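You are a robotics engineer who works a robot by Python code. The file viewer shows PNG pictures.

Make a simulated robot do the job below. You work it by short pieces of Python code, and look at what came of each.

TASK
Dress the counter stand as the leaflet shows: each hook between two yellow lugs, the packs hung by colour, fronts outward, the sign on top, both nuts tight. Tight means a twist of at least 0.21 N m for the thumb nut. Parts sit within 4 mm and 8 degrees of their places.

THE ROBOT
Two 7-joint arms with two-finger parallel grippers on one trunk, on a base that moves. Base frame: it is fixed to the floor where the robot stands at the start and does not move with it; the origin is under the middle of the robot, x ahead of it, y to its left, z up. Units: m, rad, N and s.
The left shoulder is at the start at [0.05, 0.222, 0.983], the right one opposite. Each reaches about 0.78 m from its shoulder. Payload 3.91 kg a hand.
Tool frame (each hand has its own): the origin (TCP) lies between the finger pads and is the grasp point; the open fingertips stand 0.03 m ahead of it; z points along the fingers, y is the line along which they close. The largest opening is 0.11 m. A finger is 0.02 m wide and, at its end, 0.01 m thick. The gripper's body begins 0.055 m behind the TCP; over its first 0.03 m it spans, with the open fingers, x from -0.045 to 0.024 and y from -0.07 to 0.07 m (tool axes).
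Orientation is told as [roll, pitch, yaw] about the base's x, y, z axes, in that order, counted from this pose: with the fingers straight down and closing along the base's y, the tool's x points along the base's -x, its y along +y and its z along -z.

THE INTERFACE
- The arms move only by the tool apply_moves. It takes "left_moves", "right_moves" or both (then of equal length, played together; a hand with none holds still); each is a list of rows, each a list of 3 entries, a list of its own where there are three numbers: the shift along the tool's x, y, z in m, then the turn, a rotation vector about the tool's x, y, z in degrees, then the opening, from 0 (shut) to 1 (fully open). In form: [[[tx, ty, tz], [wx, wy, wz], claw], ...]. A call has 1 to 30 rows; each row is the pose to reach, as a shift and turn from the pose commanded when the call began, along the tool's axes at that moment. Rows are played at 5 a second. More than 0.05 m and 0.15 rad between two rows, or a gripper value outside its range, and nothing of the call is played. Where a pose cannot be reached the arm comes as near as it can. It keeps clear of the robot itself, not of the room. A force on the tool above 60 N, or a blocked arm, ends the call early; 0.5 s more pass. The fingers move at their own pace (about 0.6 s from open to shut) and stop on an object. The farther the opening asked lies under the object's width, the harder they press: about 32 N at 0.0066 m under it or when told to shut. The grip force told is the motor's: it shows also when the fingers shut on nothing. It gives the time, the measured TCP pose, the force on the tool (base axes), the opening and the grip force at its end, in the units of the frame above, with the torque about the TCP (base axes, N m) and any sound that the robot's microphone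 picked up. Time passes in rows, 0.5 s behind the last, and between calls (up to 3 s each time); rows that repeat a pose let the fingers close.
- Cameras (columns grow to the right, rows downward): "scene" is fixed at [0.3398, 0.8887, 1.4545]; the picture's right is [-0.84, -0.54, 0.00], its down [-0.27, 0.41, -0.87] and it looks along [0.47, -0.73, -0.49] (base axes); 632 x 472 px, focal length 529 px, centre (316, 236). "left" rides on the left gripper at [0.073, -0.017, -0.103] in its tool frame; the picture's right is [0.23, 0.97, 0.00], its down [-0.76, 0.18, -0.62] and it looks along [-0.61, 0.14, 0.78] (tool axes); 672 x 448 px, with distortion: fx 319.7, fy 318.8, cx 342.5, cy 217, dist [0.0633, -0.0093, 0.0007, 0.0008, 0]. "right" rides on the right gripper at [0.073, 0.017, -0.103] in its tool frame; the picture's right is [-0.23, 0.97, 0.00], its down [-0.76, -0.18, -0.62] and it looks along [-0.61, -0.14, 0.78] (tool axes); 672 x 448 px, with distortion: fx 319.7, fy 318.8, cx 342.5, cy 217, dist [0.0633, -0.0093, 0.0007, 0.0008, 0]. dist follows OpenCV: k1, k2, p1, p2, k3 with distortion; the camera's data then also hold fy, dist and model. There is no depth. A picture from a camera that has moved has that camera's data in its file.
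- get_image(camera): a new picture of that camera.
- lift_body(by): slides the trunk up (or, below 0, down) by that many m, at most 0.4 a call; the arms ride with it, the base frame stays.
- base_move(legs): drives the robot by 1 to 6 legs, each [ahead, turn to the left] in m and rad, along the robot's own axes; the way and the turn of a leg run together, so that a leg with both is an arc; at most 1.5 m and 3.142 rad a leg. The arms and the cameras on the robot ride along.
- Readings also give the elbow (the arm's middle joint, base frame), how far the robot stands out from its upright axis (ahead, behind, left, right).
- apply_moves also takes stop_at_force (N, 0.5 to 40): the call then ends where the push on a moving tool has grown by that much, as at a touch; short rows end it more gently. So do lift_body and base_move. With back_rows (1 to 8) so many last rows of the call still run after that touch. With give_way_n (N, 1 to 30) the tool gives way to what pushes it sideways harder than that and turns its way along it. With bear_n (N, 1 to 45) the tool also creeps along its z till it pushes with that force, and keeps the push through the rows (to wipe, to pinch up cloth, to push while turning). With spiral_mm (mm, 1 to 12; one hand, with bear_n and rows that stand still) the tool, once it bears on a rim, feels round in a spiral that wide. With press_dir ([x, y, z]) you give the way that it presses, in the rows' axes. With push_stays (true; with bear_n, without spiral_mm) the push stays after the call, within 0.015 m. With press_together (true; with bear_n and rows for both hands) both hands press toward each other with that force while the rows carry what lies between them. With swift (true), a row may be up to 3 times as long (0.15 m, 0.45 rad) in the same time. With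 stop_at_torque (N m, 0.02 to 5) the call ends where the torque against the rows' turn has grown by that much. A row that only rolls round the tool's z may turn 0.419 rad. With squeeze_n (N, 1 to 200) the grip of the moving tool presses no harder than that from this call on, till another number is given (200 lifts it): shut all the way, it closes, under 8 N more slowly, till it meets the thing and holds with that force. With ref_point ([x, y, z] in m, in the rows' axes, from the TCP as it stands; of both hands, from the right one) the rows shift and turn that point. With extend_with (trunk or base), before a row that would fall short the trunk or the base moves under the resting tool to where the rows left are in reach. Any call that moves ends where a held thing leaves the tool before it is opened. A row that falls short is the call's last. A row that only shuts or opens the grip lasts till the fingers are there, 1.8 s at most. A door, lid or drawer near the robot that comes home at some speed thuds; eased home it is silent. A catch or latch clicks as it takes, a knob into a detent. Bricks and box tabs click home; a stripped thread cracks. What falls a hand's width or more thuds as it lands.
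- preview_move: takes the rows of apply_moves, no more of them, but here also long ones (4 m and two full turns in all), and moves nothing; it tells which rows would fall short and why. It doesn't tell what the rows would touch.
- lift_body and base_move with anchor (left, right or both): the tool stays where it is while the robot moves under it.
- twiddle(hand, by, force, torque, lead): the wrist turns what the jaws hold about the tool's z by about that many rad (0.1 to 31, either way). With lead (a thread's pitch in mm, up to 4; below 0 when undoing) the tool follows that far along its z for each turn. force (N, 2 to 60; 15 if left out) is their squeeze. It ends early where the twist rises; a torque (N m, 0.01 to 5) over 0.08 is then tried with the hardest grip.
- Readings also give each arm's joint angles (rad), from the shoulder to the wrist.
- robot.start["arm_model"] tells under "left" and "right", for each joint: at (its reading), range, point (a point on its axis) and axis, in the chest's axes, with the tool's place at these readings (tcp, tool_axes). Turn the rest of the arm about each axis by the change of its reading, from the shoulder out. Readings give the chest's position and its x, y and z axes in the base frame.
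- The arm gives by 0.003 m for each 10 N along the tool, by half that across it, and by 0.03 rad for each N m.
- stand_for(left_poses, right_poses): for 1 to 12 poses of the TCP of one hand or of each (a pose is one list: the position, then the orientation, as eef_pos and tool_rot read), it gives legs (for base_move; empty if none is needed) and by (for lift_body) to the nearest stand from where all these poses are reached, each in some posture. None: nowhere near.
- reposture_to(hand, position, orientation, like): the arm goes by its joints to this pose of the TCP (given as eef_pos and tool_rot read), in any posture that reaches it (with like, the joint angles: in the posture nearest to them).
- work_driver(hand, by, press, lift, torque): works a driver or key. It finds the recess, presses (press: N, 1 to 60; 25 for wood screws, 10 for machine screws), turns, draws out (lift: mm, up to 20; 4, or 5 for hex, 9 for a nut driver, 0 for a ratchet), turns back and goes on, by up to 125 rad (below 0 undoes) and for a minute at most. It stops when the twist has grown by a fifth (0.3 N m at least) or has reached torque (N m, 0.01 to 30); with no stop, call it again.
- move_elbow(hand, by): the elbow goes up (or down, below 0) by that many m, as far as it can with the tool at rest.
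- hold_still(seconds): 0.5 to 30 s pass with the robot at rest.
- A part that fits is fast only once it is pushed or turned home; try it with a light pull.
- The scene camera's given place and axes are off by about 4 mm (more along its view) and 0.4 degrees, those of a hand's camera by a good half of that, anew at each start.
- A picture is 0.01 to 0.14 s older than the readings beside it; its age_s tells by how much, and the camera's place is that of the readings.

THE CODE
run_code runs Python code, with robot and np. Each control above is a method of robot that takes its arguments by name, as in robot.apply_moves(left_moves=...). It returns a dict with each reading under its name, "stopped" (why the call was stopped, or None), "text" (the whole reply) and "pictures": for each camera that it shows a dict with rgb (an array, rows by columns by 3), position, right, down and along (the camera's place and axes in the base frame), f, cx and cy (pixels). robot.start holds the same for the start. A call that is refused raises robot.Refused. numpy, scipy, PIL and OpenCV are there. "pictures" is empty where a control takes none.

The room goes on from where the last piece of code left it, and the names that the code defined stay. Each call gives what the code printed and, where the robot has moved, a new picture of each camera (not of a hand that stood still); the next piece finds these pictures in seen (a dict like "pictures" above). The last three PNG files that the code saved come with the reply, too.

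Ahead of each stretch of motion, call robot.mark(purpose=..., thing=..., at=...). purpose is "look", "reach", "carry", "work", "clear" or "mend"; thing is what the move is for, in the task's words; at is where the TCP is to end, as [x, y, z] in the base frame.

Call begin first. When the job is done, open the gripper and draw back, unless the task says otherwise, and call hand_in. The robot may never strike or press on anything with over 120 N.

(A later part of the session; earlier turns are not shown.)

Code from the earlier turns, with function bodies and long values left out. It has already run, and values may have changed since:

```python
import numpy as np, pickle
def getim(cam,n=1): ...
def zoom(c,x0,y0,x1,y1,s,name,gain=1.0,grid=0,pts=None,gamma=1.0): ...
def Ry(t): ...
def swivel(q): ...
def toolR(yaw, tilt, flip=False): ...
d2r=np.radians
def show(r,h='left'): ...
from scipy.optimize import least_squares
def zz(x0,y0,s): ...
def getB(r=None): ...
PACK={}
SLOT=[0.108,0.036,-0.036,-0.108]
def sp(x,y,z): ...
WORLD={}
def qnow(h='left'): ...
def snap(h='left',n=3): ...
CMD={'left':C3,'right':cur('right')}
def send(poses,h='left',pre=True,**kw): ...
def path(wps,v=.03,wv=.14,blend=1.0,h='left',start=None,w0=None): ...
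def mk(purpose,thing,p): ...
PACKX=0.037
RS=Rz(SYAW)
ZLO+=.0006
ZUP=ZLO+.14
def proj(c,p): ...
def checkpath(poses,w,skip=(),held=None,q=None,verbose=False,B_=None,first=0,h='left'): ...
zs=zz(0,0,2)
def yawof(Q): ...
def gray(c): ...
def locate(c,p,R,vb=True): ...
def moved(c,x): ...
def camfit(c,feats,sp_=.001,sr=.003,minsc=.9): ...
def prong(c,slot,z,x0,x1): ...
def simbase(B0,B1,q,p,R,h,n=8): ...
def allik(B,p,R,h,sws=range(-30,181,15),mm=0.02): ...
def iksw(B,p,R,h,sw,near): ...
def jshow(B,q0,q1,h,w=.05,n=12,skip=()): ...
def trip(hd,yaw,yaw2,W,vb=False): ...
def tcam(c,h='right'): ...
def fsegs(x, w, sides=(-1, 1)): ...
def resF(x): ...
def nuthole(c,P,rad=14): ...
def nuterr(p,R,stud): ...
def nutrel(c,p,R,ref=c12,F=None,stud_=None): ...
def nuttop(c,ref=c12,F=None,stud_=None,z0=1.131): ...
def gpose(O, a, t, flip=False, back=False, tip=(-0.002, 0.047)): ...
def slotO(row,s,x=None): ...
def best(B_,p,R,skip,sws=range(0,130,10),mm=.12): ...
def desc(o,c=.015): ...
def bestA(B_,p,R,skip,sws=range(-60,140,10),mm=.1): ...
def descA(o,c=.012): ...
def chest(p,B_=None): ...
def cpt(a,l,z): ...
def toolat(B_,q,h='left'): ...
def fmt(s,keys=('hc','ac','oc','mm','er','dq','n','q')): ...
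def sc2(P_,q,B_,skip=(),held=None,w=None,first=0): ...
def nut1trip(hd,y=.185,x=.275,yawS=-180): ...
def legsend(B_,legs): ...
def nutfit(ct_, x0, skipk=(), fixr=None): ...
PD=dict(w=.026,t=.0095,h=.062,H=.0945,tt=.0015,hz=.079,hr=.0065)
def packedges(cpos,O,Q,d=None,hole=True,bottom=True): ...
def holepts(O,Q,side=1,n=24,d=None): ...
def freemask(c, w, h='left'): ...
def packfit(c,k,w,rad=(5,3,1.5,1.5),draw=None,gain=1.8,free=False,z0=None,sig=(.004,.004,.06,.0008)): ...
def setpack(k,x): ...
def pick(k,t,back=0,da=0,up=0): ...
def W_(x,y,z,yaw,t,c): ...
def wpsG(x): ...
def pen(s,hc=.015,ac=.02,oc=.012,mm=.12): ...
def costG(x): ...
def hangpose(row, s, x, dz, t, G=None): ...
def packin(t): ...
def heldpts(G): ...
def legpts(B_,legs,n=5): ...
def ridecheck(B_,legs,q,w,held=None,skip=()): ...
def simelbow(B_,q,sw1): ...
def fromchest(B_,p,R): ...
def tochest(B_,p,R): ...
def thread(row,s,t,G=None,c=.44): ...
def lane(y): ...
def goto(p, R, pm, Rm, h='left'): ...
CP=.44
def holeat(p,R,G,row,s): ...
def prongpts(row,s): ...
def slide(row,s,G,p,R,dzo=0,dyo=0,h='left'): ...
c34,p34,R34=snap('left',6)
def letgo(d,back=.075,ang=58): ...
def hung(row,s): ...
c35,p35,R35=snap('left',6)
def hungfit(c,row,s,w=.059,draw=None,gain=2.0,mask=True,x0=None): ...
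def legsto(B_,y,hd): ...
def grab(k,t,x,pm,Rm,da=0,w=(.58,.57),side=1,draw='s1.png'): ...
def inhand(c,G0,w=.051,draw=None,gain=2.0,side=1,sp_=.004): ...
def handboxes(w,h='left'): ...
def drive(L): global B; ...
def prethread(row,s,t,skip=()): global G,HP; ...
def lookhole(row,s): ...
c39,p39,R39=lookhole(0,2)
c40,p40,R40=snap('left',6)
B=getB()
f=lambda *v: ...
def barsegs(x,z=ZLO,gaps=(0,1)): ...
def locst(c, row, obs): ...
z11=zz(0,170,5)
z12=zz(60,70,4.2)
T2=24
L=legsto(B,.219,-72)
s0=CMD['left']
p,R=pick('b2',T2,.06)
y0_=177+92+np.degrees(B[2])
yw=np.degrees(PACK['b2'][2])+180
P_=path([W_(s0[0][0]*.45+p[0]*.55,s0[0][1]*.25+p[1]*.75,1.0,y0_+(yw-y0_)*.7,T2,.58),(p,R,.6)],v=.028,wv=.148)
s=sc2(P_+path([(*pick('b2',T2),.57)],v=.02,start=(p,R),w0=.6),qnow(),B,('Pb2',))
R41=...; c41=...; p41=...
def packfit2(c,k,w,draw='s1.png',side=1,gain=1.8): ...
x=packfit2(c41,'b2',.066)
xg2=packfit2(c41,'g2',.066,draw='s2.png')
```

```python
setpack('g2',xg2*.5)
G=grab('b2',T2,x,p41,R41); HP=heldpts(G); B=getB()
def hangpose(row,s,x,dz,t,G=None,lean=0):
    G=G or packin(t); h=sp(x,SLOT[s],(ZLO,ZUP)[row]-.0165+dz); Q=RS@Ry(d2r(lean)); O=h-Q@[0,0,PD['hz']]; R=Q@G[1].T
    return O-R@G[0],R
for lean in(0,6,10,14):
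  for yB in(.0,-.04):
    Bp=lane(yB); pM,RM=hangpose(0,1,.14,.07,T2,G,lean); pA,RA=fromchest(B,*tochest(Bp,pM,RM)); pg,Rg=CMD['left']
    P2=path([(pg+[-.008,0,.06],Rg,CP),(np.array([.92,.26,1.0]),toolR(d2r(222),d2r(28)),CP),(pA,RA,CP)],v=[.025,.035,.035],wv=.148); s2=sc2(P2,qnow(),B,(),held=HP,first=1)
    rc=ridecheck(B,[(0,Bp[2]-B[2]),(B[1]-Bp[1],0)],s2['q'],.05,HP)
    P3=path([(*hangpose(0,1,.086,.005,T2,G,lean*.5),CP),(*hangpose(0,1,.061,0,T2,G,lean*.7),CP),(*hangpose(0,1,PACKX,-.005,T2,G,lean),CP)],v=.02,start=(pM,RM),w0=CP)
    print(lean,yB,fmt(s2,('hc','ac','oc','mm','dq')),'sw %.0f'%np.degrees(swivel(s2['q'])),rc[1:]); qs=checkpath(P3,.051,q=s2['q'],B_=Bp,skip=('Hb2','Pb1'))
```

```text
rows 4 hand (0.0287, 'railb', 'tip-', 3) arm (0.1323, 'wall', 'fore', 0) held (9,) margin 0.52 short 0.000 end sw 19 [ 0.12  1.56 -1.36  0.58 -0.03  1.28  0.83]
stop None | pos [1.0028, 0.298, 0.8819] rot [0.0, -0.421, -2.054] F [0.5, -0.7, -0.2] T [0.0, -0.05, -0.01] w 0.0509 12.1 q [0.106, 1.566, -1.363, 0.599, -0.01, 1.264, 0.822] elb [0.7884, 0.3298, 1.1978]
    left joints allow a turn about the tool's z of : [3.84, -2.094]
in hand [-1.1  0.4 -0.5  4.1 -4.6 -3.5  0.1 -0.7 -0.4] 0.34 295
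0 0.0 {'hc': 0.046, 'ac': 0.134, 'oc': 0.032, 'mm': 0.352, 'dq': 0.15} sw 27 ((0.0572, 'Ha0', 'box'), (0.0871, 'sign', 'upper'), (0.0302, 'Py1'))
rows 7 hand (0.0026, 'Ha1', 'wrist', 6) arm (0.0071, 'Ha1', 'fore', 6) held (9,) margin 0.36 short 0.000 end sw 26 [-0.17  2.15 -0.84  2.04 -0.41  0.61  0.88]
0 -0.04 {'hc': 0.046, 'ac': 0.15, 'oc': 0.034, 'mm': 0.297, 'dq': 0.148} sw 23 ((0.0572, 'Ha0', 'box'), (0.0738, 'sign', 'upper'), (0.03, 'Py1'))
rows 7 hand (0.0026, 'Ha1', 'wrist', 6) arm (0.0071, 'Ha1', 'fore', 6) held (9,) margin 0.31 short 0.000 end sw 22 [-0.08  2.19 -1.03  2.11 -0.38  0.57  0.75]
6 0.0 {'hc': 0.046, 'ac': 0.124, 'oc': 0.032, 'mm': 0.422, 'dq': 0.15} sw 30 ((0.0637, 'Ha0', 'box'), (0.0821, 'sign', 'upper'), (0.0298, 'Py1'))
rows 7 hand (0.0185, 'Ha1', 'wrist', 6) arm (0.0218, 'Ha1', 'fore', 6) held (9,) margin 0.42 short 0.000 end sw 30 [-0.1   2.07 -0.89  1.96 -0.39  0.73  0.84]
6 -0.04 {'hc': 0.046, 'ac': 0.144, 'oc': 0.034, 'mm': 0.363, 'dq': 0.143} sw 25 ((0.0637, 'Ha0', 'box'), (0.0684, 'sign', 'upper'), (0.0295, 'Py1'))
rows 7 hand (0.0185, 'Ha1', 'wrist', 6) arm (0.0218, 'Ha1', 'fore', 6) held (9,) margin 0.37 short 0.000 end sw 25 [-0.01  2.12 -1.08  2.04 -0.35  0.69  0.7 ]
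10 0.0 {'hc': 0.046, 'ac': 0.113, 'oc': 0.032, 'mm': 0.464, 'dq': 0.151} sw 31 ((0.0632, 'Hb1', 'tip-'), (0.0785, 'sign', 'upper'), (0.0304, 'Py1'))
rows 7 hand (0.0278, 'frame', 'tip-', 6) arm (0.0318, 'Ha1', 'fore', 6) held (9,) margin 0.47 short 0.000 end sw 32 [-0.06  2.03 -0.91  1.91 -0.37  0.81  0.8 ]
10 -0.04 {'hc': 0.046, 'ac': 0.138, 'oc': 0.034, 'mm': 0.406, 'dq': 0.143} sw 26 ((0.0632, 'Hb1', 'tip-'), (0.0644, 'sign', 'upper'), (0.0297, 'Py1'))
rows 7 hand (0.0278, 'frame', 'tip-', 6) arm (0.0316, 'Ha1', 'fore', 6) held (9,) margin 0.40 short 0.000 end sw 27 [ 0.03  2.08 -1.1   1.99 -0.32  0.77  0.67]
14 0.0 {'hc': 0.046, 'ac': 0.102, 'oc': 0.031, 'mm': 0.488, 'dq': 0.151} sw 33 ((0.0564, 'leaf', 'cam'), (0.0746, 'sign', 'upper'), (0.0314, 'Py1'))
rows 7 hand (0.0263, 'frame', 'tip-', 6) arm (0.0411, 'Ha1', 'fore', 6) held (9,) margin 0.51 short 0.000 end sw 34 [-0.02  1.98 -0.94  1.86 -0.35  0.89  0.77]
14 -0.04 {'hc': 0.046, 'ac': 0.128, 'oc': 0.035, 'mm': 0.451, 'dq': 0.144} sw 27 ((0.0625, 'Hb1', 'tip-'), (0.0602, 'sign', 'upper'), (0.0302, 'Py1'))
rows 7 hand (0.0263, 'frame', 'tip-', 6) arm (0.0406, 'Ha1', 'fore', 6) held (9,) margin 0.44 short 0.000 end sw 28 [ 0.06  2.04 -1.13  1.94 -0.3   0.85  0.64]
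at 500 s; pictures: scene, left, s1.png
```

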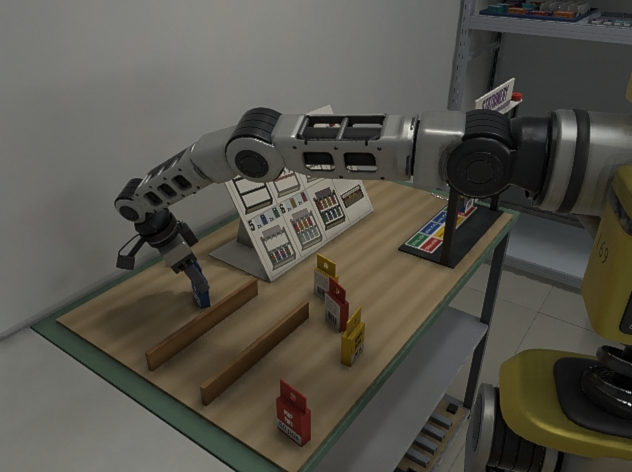

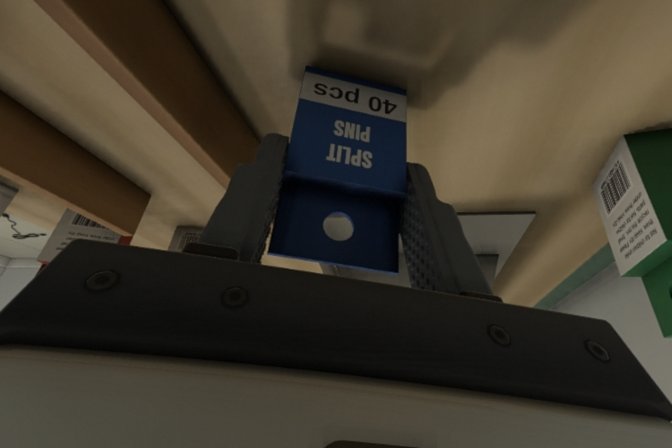

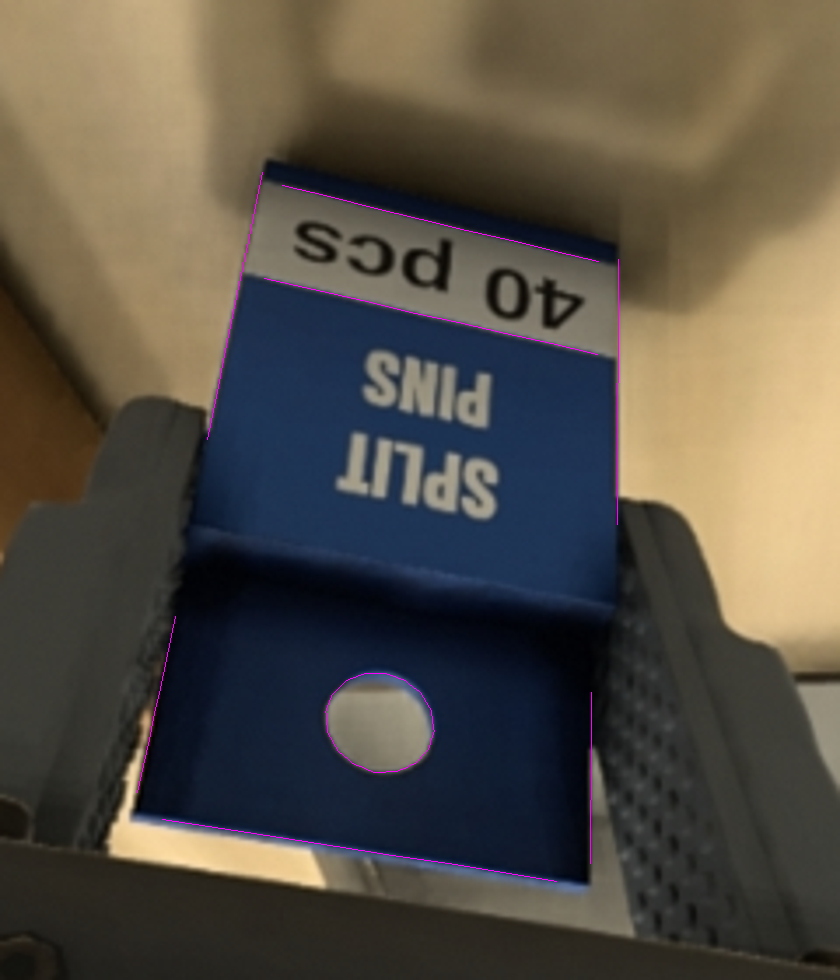

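```python
import inspect
print(B, CMD, qnow())
print(G, T2)
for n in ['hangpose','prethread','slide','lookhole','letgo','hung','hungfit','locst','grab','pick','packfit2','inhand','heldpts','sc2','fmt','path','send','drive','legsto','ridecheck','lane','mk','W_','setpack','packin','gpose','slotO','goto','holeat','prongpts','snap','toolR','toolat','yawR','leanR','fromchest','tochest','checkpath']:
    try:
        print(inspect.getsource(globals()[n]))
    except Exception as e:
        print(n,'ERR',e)
```

```text
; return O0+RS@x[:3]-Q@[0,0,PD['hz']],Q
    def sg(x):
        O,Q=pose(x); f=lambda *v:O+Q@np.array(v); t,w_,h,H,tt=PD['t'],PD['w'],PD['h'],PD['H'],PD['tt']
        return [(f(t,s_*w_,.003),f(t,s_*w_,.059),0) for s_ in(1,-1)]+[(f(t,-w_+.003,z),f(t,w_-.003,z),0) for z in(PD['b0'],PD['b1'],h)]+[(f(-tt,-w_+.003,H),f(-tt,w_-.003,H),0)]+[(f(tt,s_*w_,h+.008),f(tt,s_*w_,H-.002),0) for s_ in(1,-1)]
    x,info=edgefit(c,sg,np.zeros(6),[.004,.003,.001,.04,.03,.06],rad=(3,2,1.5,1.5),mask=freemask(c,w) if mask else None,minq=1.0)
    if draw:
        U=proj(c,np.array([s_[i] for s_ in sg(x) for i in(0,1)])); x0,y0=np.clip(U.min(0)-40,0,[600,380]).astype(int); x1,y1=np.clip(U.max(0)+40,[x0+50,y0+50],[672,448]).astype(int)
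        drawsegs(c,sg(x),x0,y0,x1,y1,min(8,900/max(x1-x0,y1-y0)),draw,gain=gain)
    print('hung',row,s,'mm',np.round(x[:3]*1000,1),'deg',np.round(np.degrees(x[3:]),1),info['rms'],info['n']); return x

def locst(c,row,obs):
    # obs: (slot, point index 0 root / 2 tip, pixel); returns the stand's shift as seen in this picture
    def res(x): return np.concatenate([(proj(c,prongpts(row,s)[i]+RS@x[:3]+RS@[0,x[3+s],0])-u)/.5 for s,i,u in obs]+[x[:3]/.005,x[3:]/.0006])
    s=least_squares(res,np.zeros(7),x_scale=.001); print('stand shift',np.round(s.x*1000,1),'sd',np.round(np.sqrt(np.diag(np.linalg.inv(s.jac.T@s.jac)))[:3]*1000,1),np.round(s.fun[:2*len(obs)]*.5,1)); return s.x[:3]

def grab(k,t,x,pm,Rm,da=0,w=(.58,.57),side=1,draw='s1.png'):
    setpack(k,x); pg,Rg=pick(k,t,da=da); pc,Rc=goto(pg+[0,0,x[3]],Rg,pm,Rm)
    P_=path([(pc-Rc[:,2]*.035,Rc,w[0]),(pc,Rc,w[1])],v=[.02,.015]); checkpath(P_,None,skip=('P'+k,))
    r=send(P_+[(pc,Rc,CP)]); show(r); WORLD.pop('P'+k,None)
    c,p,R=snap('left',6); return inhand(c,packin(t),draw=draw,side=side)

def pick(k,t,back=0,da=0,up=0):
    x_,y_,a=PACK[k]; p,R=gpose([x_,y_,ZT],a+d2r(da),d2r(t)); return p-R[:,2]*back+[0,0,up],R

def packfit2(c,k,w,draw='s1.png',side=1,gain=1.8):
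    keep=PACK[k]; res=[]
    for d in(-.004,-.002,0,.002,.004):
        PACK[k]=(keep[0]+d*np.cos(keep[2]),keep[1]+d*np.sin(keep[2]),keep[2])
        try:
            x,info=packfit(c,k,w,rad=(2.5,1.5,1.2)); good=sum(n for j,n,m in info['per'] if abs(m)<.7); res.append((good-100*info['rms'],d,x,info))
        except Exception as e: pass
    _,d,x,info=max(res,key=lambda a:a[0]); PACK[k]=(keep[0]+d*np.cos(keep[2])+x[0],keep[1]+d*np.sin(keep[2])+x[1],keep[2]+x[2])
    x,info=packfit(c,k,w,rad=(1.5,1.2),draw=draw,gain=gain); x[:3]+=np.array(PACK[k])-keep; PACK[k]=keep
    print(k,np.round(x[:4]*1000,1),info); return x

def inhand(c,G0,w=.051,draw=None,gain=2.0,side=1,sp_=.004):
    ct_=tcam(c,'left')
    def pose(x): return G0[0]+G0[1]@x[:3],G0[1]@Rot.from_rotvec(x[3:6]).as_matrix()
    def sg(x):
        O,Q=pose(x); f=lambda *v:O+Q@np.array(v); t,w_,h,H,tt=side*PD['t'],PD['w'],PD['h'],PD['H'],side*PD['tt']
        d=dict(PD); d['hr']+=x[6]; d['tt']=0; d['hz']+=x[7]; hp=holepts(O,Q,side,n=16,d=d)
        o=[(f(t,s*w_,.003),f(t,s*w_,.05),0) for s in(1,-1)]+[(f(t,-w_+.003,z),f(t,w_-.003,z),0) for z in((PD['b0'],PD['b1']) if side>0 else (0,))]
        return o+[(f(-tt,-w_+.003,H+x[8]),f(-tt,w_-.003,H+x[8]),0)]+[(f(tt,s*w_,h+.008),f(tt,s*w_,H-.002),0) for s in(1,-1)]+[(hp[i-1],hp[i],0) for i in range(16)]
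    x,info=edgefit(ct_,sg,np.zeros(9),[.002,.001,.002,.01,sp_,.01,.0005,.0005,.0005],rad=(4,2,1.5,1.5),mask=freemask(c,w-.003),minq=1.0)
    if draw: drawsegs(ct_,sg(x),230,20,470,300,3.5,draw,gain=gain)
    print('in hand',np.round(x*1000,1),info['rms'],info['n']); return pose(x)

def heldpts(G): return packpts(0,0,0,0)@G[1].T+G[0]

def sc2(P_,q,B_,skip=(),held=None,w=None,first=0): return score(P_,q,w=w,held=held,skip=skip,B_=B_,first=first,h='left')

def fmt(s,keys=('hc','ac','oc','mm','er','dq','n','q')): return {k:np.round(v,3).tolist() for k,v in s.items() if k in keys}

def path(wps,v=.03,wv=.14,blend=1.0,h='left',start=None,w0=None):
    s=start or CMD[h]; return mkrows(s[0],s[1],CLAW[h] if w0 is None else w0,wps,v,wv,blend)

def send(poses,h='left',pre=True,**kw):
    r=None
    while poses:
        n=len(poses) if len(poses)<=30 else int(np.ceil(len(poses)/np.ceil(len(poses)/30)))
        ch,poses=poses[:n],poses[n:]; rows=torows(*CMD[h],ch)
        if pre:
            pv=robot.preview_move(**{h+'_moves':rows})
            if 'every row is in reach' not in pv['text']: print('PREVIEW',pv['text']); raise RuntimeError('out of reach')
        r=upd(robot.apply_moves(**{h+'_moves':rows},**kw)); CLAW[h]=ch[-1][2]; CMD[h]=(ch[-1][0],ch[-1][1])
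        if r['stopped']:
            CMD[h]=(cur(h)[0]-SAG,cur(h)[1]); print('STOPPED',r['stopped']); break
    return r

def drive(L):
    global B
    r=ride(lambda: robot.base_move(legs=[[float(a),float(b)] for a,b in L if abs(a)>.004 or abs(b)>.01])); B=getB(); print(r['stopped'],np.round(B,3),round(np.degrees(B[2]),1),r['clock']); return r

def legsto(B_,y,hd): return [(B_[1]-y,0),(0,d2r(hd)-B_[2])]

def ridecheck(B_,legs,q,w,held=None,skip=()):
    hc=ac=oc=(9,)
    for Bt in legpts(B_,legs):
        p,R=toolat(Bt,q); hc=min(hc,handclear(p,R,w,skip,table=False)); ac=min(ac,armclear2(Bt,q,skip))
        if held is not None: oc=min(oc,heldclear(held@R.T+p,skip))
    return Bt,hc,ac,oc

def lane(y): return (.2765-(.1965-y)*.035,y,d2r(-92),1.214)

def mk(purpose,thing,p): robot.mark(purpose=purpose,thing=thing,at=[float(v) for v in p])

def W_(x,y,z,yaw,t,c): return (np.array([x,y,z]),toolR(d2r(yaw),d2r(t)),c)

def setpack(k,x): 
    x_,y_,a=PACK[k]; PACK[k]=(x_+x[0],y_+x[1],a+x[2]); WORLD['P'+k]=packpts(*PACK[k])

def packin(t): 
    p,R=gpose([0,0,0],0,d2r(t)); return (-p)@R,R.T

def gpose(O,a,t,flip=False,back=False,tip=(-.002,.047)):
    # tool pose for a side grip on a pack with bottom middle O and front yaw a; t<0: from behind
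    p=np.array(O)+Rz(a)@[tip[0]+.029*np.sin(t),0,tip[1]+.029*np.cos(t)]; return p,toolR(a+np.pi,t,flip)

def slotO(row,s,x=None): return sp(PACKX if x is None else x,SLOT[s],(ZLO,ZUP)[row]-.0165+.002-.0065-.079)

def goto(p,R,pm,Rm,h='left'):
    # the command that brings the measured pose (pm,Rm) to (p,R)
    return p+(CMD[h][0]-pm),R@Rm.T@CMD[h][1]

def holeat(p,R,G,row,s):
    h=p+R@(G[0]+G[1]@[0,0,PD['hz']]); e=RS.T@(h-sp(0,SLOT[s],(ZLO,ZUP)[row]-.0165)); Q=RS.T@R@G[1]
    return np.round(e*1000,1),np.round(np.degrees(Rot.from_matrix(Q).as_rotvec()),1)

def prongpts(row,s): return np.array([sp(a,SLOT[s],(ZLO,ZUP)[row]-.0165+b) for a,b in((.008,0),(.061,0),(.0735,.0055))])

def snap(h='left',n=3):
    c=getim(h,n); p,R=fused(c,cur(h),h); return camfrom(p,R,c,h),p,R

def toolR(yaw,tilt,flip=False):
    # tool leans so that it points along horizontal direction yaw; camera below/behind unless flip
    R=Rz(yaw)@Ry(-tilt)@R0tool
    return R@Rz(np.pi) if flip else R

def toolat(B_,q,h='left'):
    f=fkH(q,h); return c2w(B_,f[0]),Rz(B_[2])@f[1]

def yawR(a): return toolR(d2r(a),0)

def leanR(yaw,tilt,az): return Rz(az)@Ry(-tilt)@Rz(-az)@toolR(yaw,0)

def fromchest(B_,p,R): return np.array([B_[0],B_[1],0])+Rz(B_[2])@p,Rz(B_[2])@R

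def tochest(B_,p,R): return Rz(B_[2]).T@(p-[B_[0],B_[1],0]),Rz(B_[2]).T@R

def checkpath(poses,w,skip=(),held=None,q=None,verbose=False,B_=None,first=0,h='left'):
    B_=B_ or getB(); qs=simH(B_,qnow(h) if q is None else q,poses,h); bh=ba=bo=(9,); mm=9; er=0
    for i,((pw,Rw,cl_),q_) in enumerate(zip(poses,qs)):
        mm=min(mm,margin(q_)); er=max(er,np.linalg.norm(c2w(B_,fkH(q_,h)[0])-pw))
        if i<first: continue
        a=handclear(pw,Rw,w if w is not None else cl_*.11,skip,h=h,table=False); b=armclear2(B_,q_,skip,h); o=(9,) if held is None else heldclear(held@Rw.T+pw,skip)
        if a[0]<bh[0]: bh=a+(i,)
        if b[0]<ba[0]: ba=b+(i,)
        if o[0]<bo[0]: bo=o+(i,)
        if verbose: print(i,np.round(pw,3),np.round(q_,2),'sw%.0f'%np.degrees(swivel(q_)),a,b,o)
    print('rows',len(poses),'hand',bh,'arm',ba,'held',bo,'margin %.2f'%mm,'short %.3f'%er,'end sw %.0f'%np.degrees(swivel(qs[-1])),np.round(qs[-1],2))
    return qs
at 500 s; pictures: none, as the robot has not moved
```

```python
print(B, CMD['left'], qnow())
print(G, T2)
print(PD, PACK, list(WORLD))
```

```text
(0.2764, 0.2235, np.float64(-1.2535995325853233), 1.2166) (array([1.0038, 0.2982, 0.8854]), array([[ 0.4237,  0.8854, -0.1913],
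       [ 0.8088, -0.4648, -0.3601],
       [-0.4078, -0.0021, -0.9131]])) [ 0.106  1.566 -1.363  0.599 -0.01   1.264  0.822]
(array([ 0.0201, -0.0004,  0.0721]), array([[ 0.9117,  0.0016, -0.4109],
       [ 0.0036, -1.    ,  0.0041],
       [-0.4109, -0.0052, -0.9116]])) 24
{'w': 0.026, 't': 0.01, 'h': 0.062, 'H': 0.0945, 'tt': 0.0015, 'hz': 0.079, 'hr': 0.0065, 'b0': np.float64(0.004422608318799761), 'b1': np.float64(0.02213050705626183)} {'y1': (np.float64(0.7961054616284167), np.float64(0.13976458510182654), np.float64(-1.8396299702365844)), 'r2': (np.float64(0.7333825965562333), np.float64(0.2012891301803415), np.float64(-1.9816235319071493)), 'y2': (np.float64(0.6639079891257977), np.float64(0.2627693690648666), np.float64(-3.1277588335506508)), 'r1': (np.float64(0.6533929010919652), np.float64(0.45647172254356805), np.float64(1.3925052653854115)), 'b1': (np.float64(1.036585023982974), np.float64(0.43867218479961023), np.float64(2.8685458560663264)), 'g2': (np.float64(1.144253541585367), np.float64(0.20568944211723023), np.float64(0.04797162745400203)), 'b2': (np.float64(0.9973597358583924), np.float64(0.2900573657991036), np.float64(1.089998588075459)), 'g1': (np.float64(0.9900143492580477), np.float64(0.37014865136660813), np.float64(2.3904113096874853))} ['frame', 'base', 'leaf', 'Py1', 'Pr2', 'Py2', 'Pr1', 'Pg2', 'Ha0', 'Ha1', 'Ha2', 'Ha3', 'Hb0', 'Hb1', 'Hb2', 'Hb3', 'raila', 'railb', 'wall', 'sign', 'nutR', 'nutL', 'Pg1', 'Pb1']
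at 500 s; pictures: none, as the robot has not moved
```

```python
c=getim('scene',3); zoom(c,0,0,632,472,2,'s1.png',gain=1.2)
lean=7; yB=0.0
Bp=lane(yB); pM,RM=hangpose(0,1,.14,.07,T2,G,lean); pA,RA=fromchest(B,*tochest(Bp,pM,RM)); pg,Rg=CMD['left']
P2=path([(pg+[-.008,0,.06],Rg,CP),(np.array([.92,.26,1.0]),toolR(d2r(222),d2r(28)),CP),(pA,RA,CP)],v=[.025,.035,.035],wv=.148)
qs=checkpath(P2,None,held=HP,first=2); print(pM,pA)
L=[(0,d2r(-92.3)-B[2]),(B[1]-yB,0)]
print(ridecheck(B,L,qs[-1],.051,HP))
pt,Rt=hangpose(0,1,.086,.005,T2,G,lean); pe,Re=hangpose(0,1,PACKX,-.003,T2,G,lean)
P3=path([(pt+RS@[.012,0,.006],Rt,CP),(pt,Rt,CP),(pe,Re,CP)],v=[.028,.012,.012],start=(pM,RM))
checkpath(P3,None,held=HP,q=qs[-1],B_=Bp,verbose=True);
```

```text
rows 9 hand (0.0751, 'Py1', 'tip+', 8) arm (0.1217, 'leaf', 'fore', 8) held (0.0317, 'Py1', 8) margin 0.43 short 0.000 end sw 30 [ 0.02  2.13 -0.97  1.6  -0.3   1.17  0.68]
[ 0.781  -0.244   1.0068] [0.8405 0.1708 1.0068]
((np.float64(0.2674305443689729), np.float64(0.00018005269192133966), np.float64(-1.610938899590766), 1.2166), (0.0623, 'Hb1', 'tip-'), (0.0807, 'sign', 'upper'), (0.03, 'Py1'))
0 [ 0.765 -0.243  0.984] [ 0.01  2.11 -0.97  1.66 -0.31  1.09  0.69] sw30 (0.0468, 'Hb2', 'tip+') (0.0766, 'sign', 'upper') (0.0365, 'Hb2')
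1 [ 0.75  -0.243  0.963] [-0.02  2.08 -0.96  1.71 -0.33  1.01  0.71] sw30 (0.0326, 'Hb2', 'tip+') (0.0729, 'sign', 'upper') (0.0237, 'Hb2')
2 [ 0.736 -0.242  0.948] [-0.04  2.06 -0.95  1.75 -0.35  0.95  0.73] sw30 (0.0294, 'Hb2', 'tip+') (0.0701, 'sign', 'upper') (0.0136, 'Hb2')
3 [ 0.724 -0.241  0.942] [-0.05  2.05 -0.94  1.79 -0.36  0.91  0.75] sw30 (0.0257, 'Pb1', 'tip+') (0.0693, 'sign', 'upper') (0.0091, 'Hb2')
4 [ 0.713 -0.241  0.94 ] [-0.05  2.05 -0.93  1.83 -0.36  0.87  0.76] sw30 (0.0161, 'Pb1', 'tip+') (0.0592, 'Ha1', 'fore') (0.0025, 'Hb2')
5 [ 0.701 -0.24   0.938] [-0.06  2.06 -0.92  1.87 -0.37  0.83  0.79] sw30 (0.0106, 'Pb1', 'tip+') (0.0478, 'Ha1', 'fore') (0.0029, 'Hb2')
6 [ 0.69  -0.24   0.936] [-0.07  2.06 -0.91  1.91 -0.38  0.8   0.81] sw31 (0.0106, 'Pb1', 'tip+') (0.0362, 'Ha1', 'fore') (0.0025, 'Hb2')
7 [ 0.678 -0.239  0.934] [-0.08  2.07 -0.9   1.95 -0.39  0.76  0.83] sw31 (0.0061, 'Pb1', 'fin+') (0.0245, 'Ha1', 'fore') (0.0026, 'Hb2')
rows 8 hand (0.0061, 'Pb1', 'fin+', 7) arm (0.0245, 'Ha1', 'fore', 7) held (0.0025, 'Hb2', 4) margin 0.46 short 0.000 end sw 31 [-0.08  2.07 -0.9   1.95 -0.39  0.76  0.83]
at 500 s; pictures: s1.png
```

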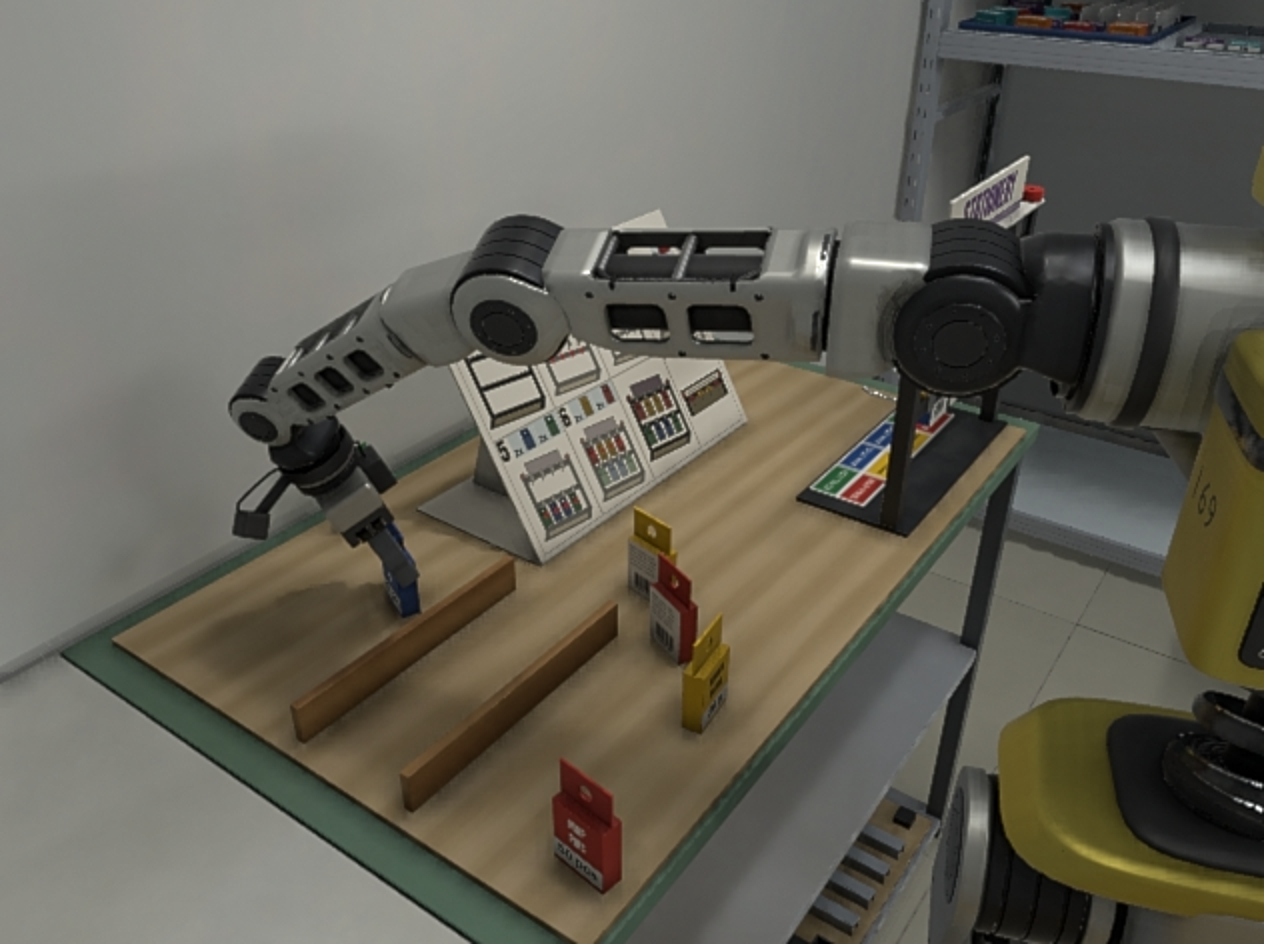

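```python
lean=6; yB=0.0
Bp=lane(yB); pM,RM=hangpose(0,1,.14,.07,T2,G,lean); pA,RA=fromchest(B,*tochest(Bp,pM,RM)); pg,Rg=CMD['left']
P2=path([(pg+[-.008,0,.06],Rg,CP),(np.array([.92,.26,1.0]),toolR(d2r(222),d2r(28)),CP),(pA,RA,CP)],v=[.025,.035,.035],wv=.148)
mk('carry','blue pack',hangpose(0,1,PACKX,-.003,T2,G,lean)[0])
r=send(P2); show(r)
L=[(0,d2r(-92.3)-B[2]),(B[1]-yB,0)]
rc=ridecheck(B,L,qnow(),.051,HP); print(rc)
assert not r['stopped'] and rc[1][0]>.03 and rc[2][0]>.04 and rc[3][0]>.02
r=drive(L); show(r)
c,p,R=snap('left',6); G0_=G; G=inhand(c,G,draw='s1.png'); HP=heldpts(G); print(holeat(p,R,G,0,1))
zoom(c,0,0,672,448,2,'s2.png',gain=1.8,pts=proj(c,np.vstack([prongpts(0,k) for k in range(4)])))
```

```text
stop None | pos [0.8404, 0.1719, 1.0075] rot [0.002, -0.532, -2.834] F [0.4, -1.0, -0.2] T [0.01, 0.03, 0.02] w 0.0508 11.7 q [0.003, 2.154, -0.969, 1.625, -0.283, 1.15, 0.665] elb [0.7526, 0.3162, 1.3637]
    left joints allow a turn about the tool's z of : [4.014, -2.967]
((np.float64(0.2674305443689729), np.float64(0.00018005269192133966), np.float64(-1.610938899590766), 1.2166), (0.0605, 'Ha0', 'box'), (0.082, 'sign', 'upper'), (0.03, 'Py1'))
left cmd vs read (array([-0.3,  1.8,  1.2]), array([-5.1, -2.9, -1.6]))
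right cmd vs read (array([ 0. ,  0.8, -1.7]), array([-0.1,  0.3, -1.3]))
None [ 0.268  0.001 -1.612  1.216] -92.4 505.7
stop None | pos [0.7777, -0.2441, 1.008] rot [0.01, -0.525, 3.086] F [0.9, -0.5, -0.8] T [0.01, -0.01, 0.02] w 0.0508 12.5 q [0.01, 2.157, -0.974, 1.628, -0.281, 1.143, 0.661] elb [0.7436, -0.0776, 1.3647]
in hand [-0.1 -0.1 -0.1 -1.5 -1.  -0.6 -0.3  0.1 -0.3] 0.3 305
(array([135.8,  -0.2,  70.3]), array([-0.4,  5.8, -0.4]))
at 506 s; pictures: scene, right, left, s1.png, s2.png
```

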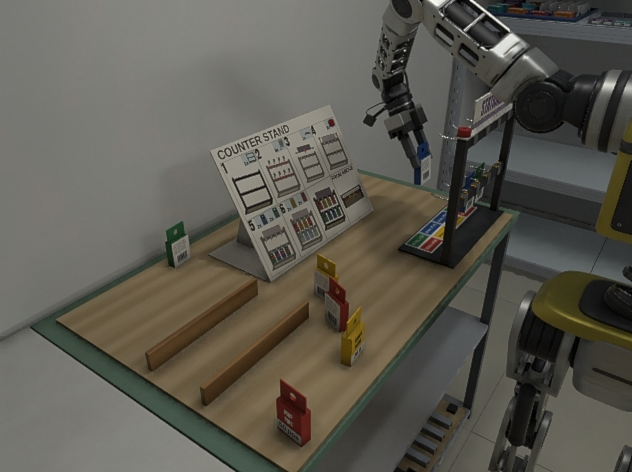

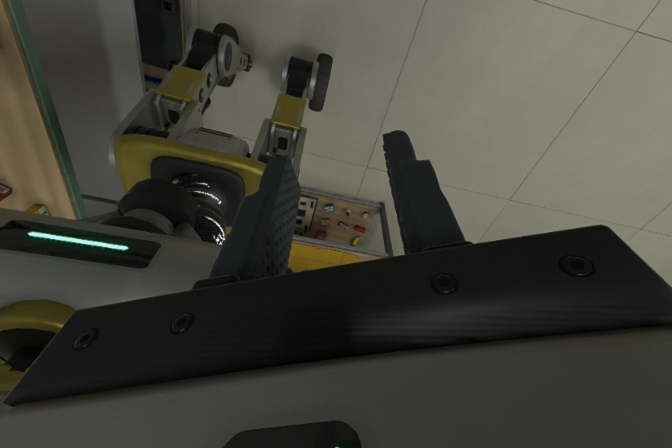

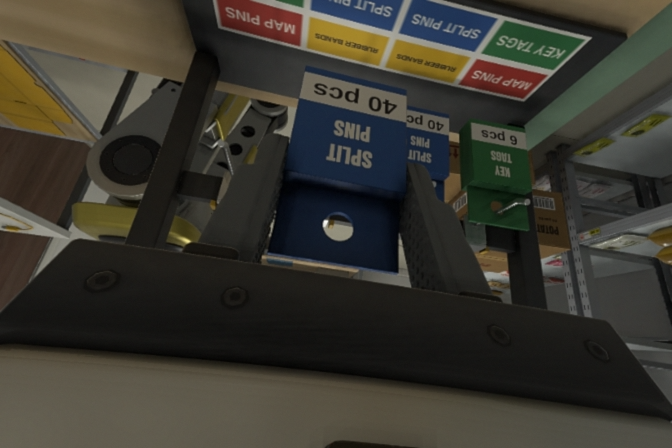

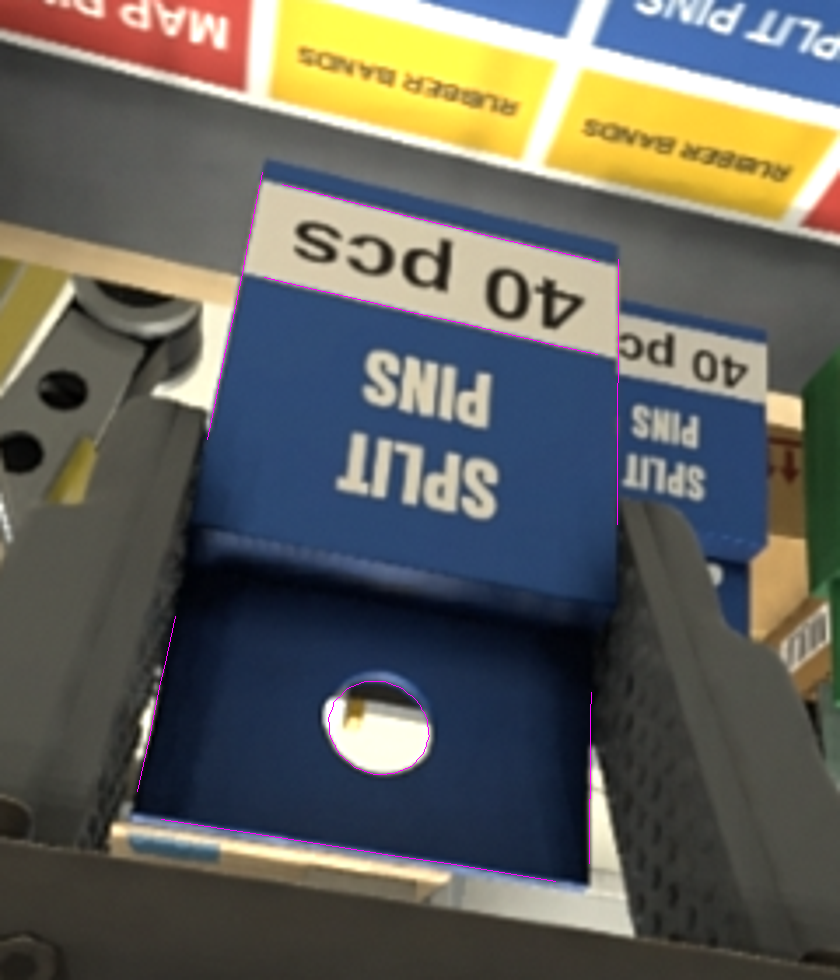

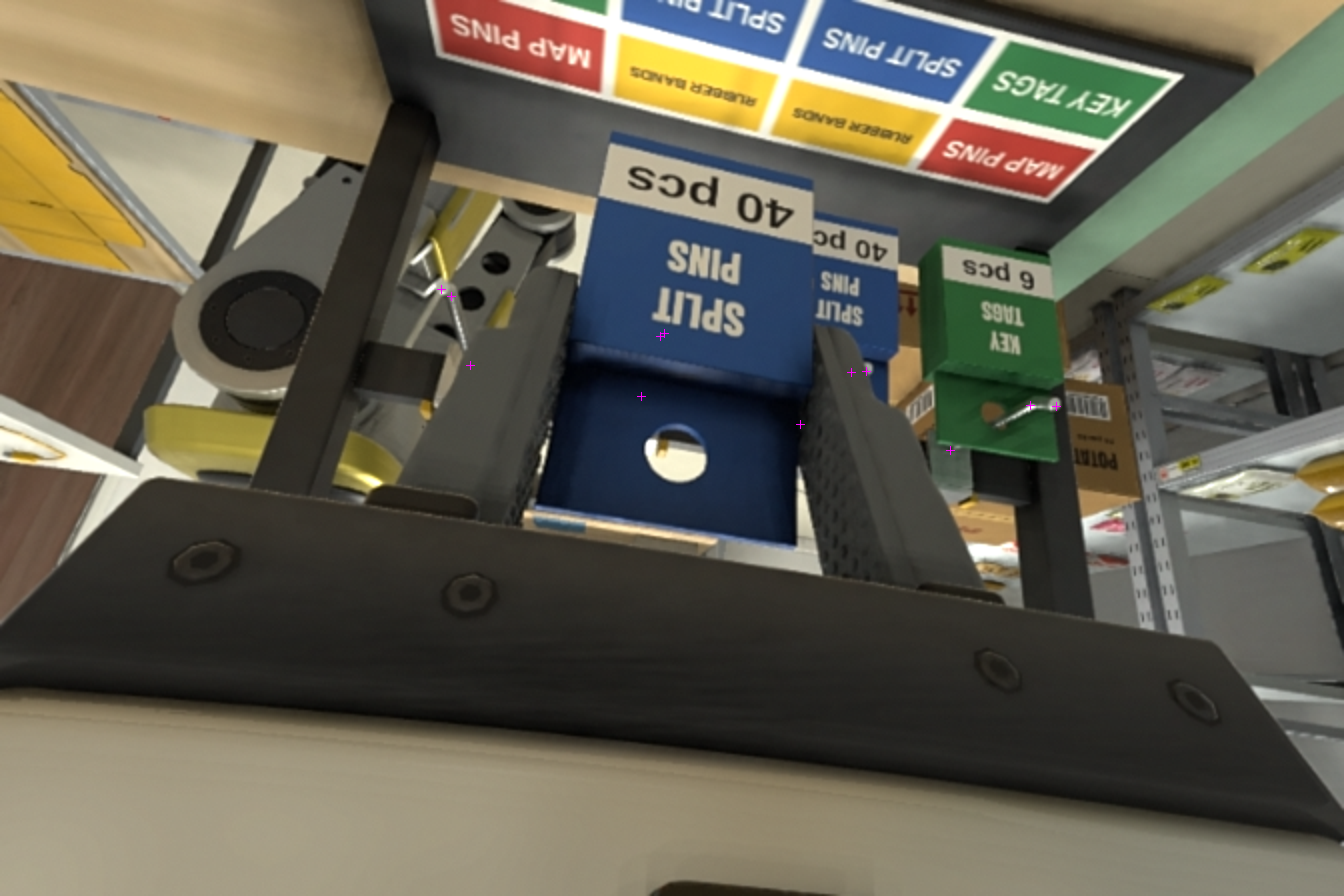

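```python
def prethread(row,s,t,lean=0,skip=(),fit=True):
    global G,HP
    c,p,R=snap('left',6)
    if fit: G=inhand(c,G); HP=heldpts(G)
    pt,Rt=goto(*hangpose(row,s,.086,.005,t,G,lean),p,R)
    P_=path([(pt+RS@[.012,0,.006 if row==0 else .002],Rt,CP),(pt,Rt,CP)],v=[.028,.012]); checkpath(P_,None,held=HP,skip=skip); s_=sc2(P_,qnow(),getB(),skip,held=HP)
    assert s_['ac']>.015 and s_['hc']>.008 and s_['oc']>.006 and s_['er']<.002
    r=send(P_); show(r); return lookhole(row,s)
c,p,R=prethread(0,1,T2,lean,fit=False)
```

```text
rows 4 hand (0.0273, 'Hb2', 'tip-', 3) arm (0.0703, 'sign', 'upper', 3) held (0.013, 'Hb2', 3) margin 0.44 short 0.000 end sw 29 [-0.08  2.05 -0.93  1.77 -0.34  0.9   0.73]
stop None | pos [0.727, -0.2401, 0.9408] rot [0.008, -0.529, 3.097] F [-0.9, 0.6, -1.0] T [0.02, 0.0, 0.01] w 0.0508 12.5 q [-0.061, 2.058, -0.948, 1.787, -0.34, 0.885, 0.726] elb [0.7572, -0.0887, 1.3398]
    left joints allow a turn about the tool's z of : [4.189, -3.142]
(array([84.9,  1.7,  3.8]), array([-0.3,  6. ,  0.1])) (0.0703, 'Ha1', 'fore')
at 507 s; pictures: scene, left, s1.png, s2.png
```

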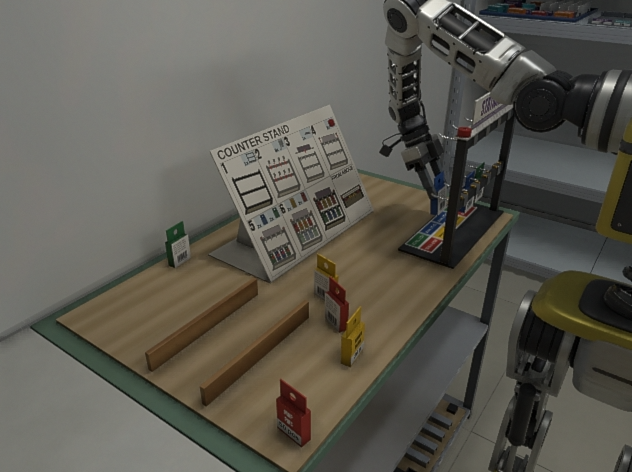

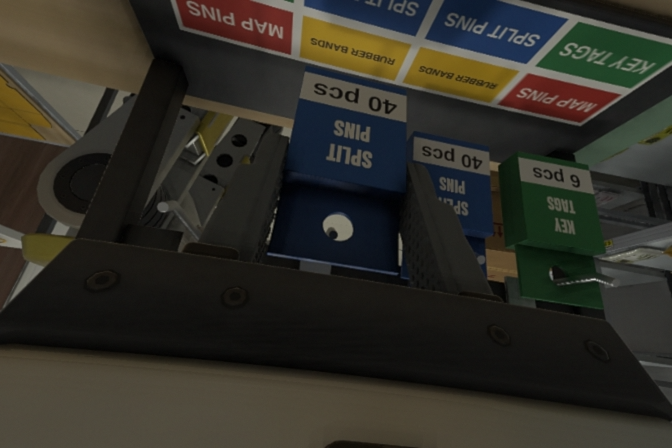

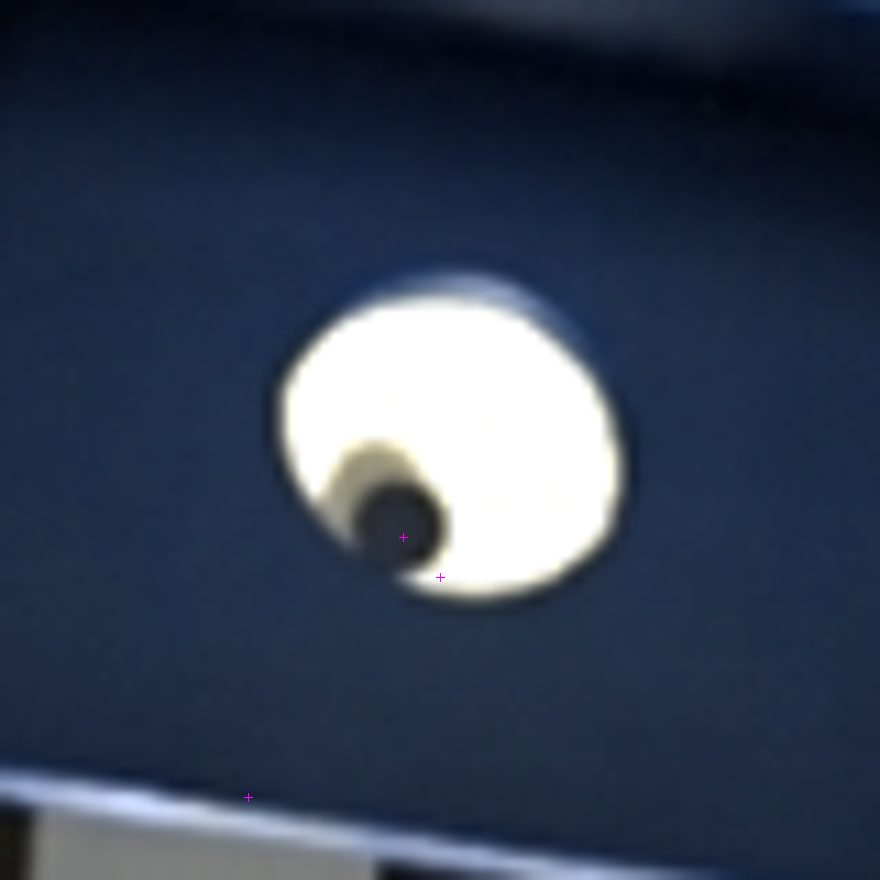

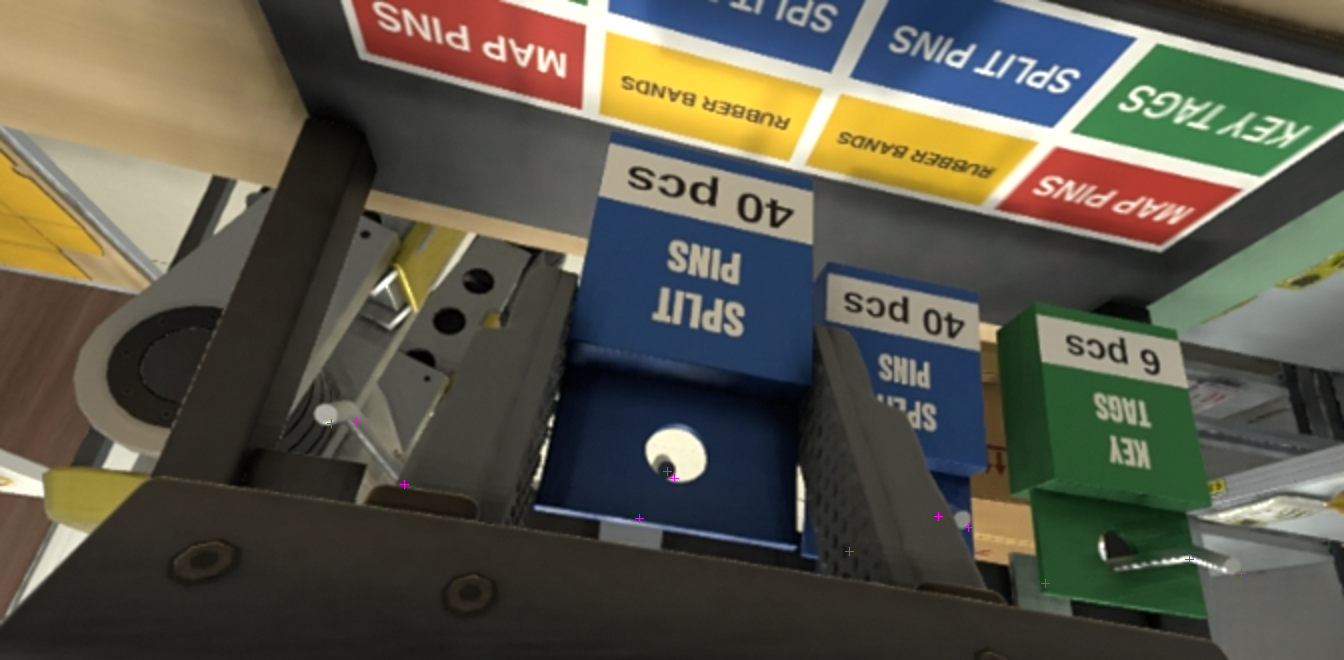

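```python
u=proj(c,p+R@(G[0]+G[1]@[0,0,PD['hz']])).astype(int)
t1=np.array([u[0]-40+399/11-.5,u[1]-40+525/11-.5])
print(t1,proj(c,prongpts(0,1)[2]))
sh=locst(c,0,[(0,2,np.array([325,413])/2-.5),(1,2,t1),(2,2,np.array([962,520])/2-.5),(3,2,np.array([1233,565])/2-.5)])
```

```text
[332.7727 234.2273] [336.5263 238.9717]
stand shift [-0.   1.8 -1.9 -0.   0.2 -0.2  0.1] sd [0.5 0.4 0.2] [-0.1  0.4  0.   0.   0.  -0.5  0.   0. ]
at 507 s; pictures: none, as the robot has not moved
```

```python
r=slide(0,1,G,p,R,dzo=-.002,dyo=.0013); show(r)
c,p,R=lookhole(0,1)
```

```text
stop None | pos [0.6782, -0.2394, 0.9343] rot [0.008, -0.529, 3.097] F [0.1, -0.1, -0.1] T [0.04, 0.0, -0.01] w 0.0508 12.6 q [-0.103, 2.075, -0.892, 1.955, -0.372, 0.733, 0.817] elb [0.7547, -0.0954, 1.3445]
    left joints allow a turn about the tool's z of : [4.189, -3.142]
(array([36.6, -0.2, -2.6]), array([-0.3,  5.9,  0.2])) (0.0218, 'Ha1', 'fore')
at 509 s; pictures: scene, left, s1.png, s2.png
```

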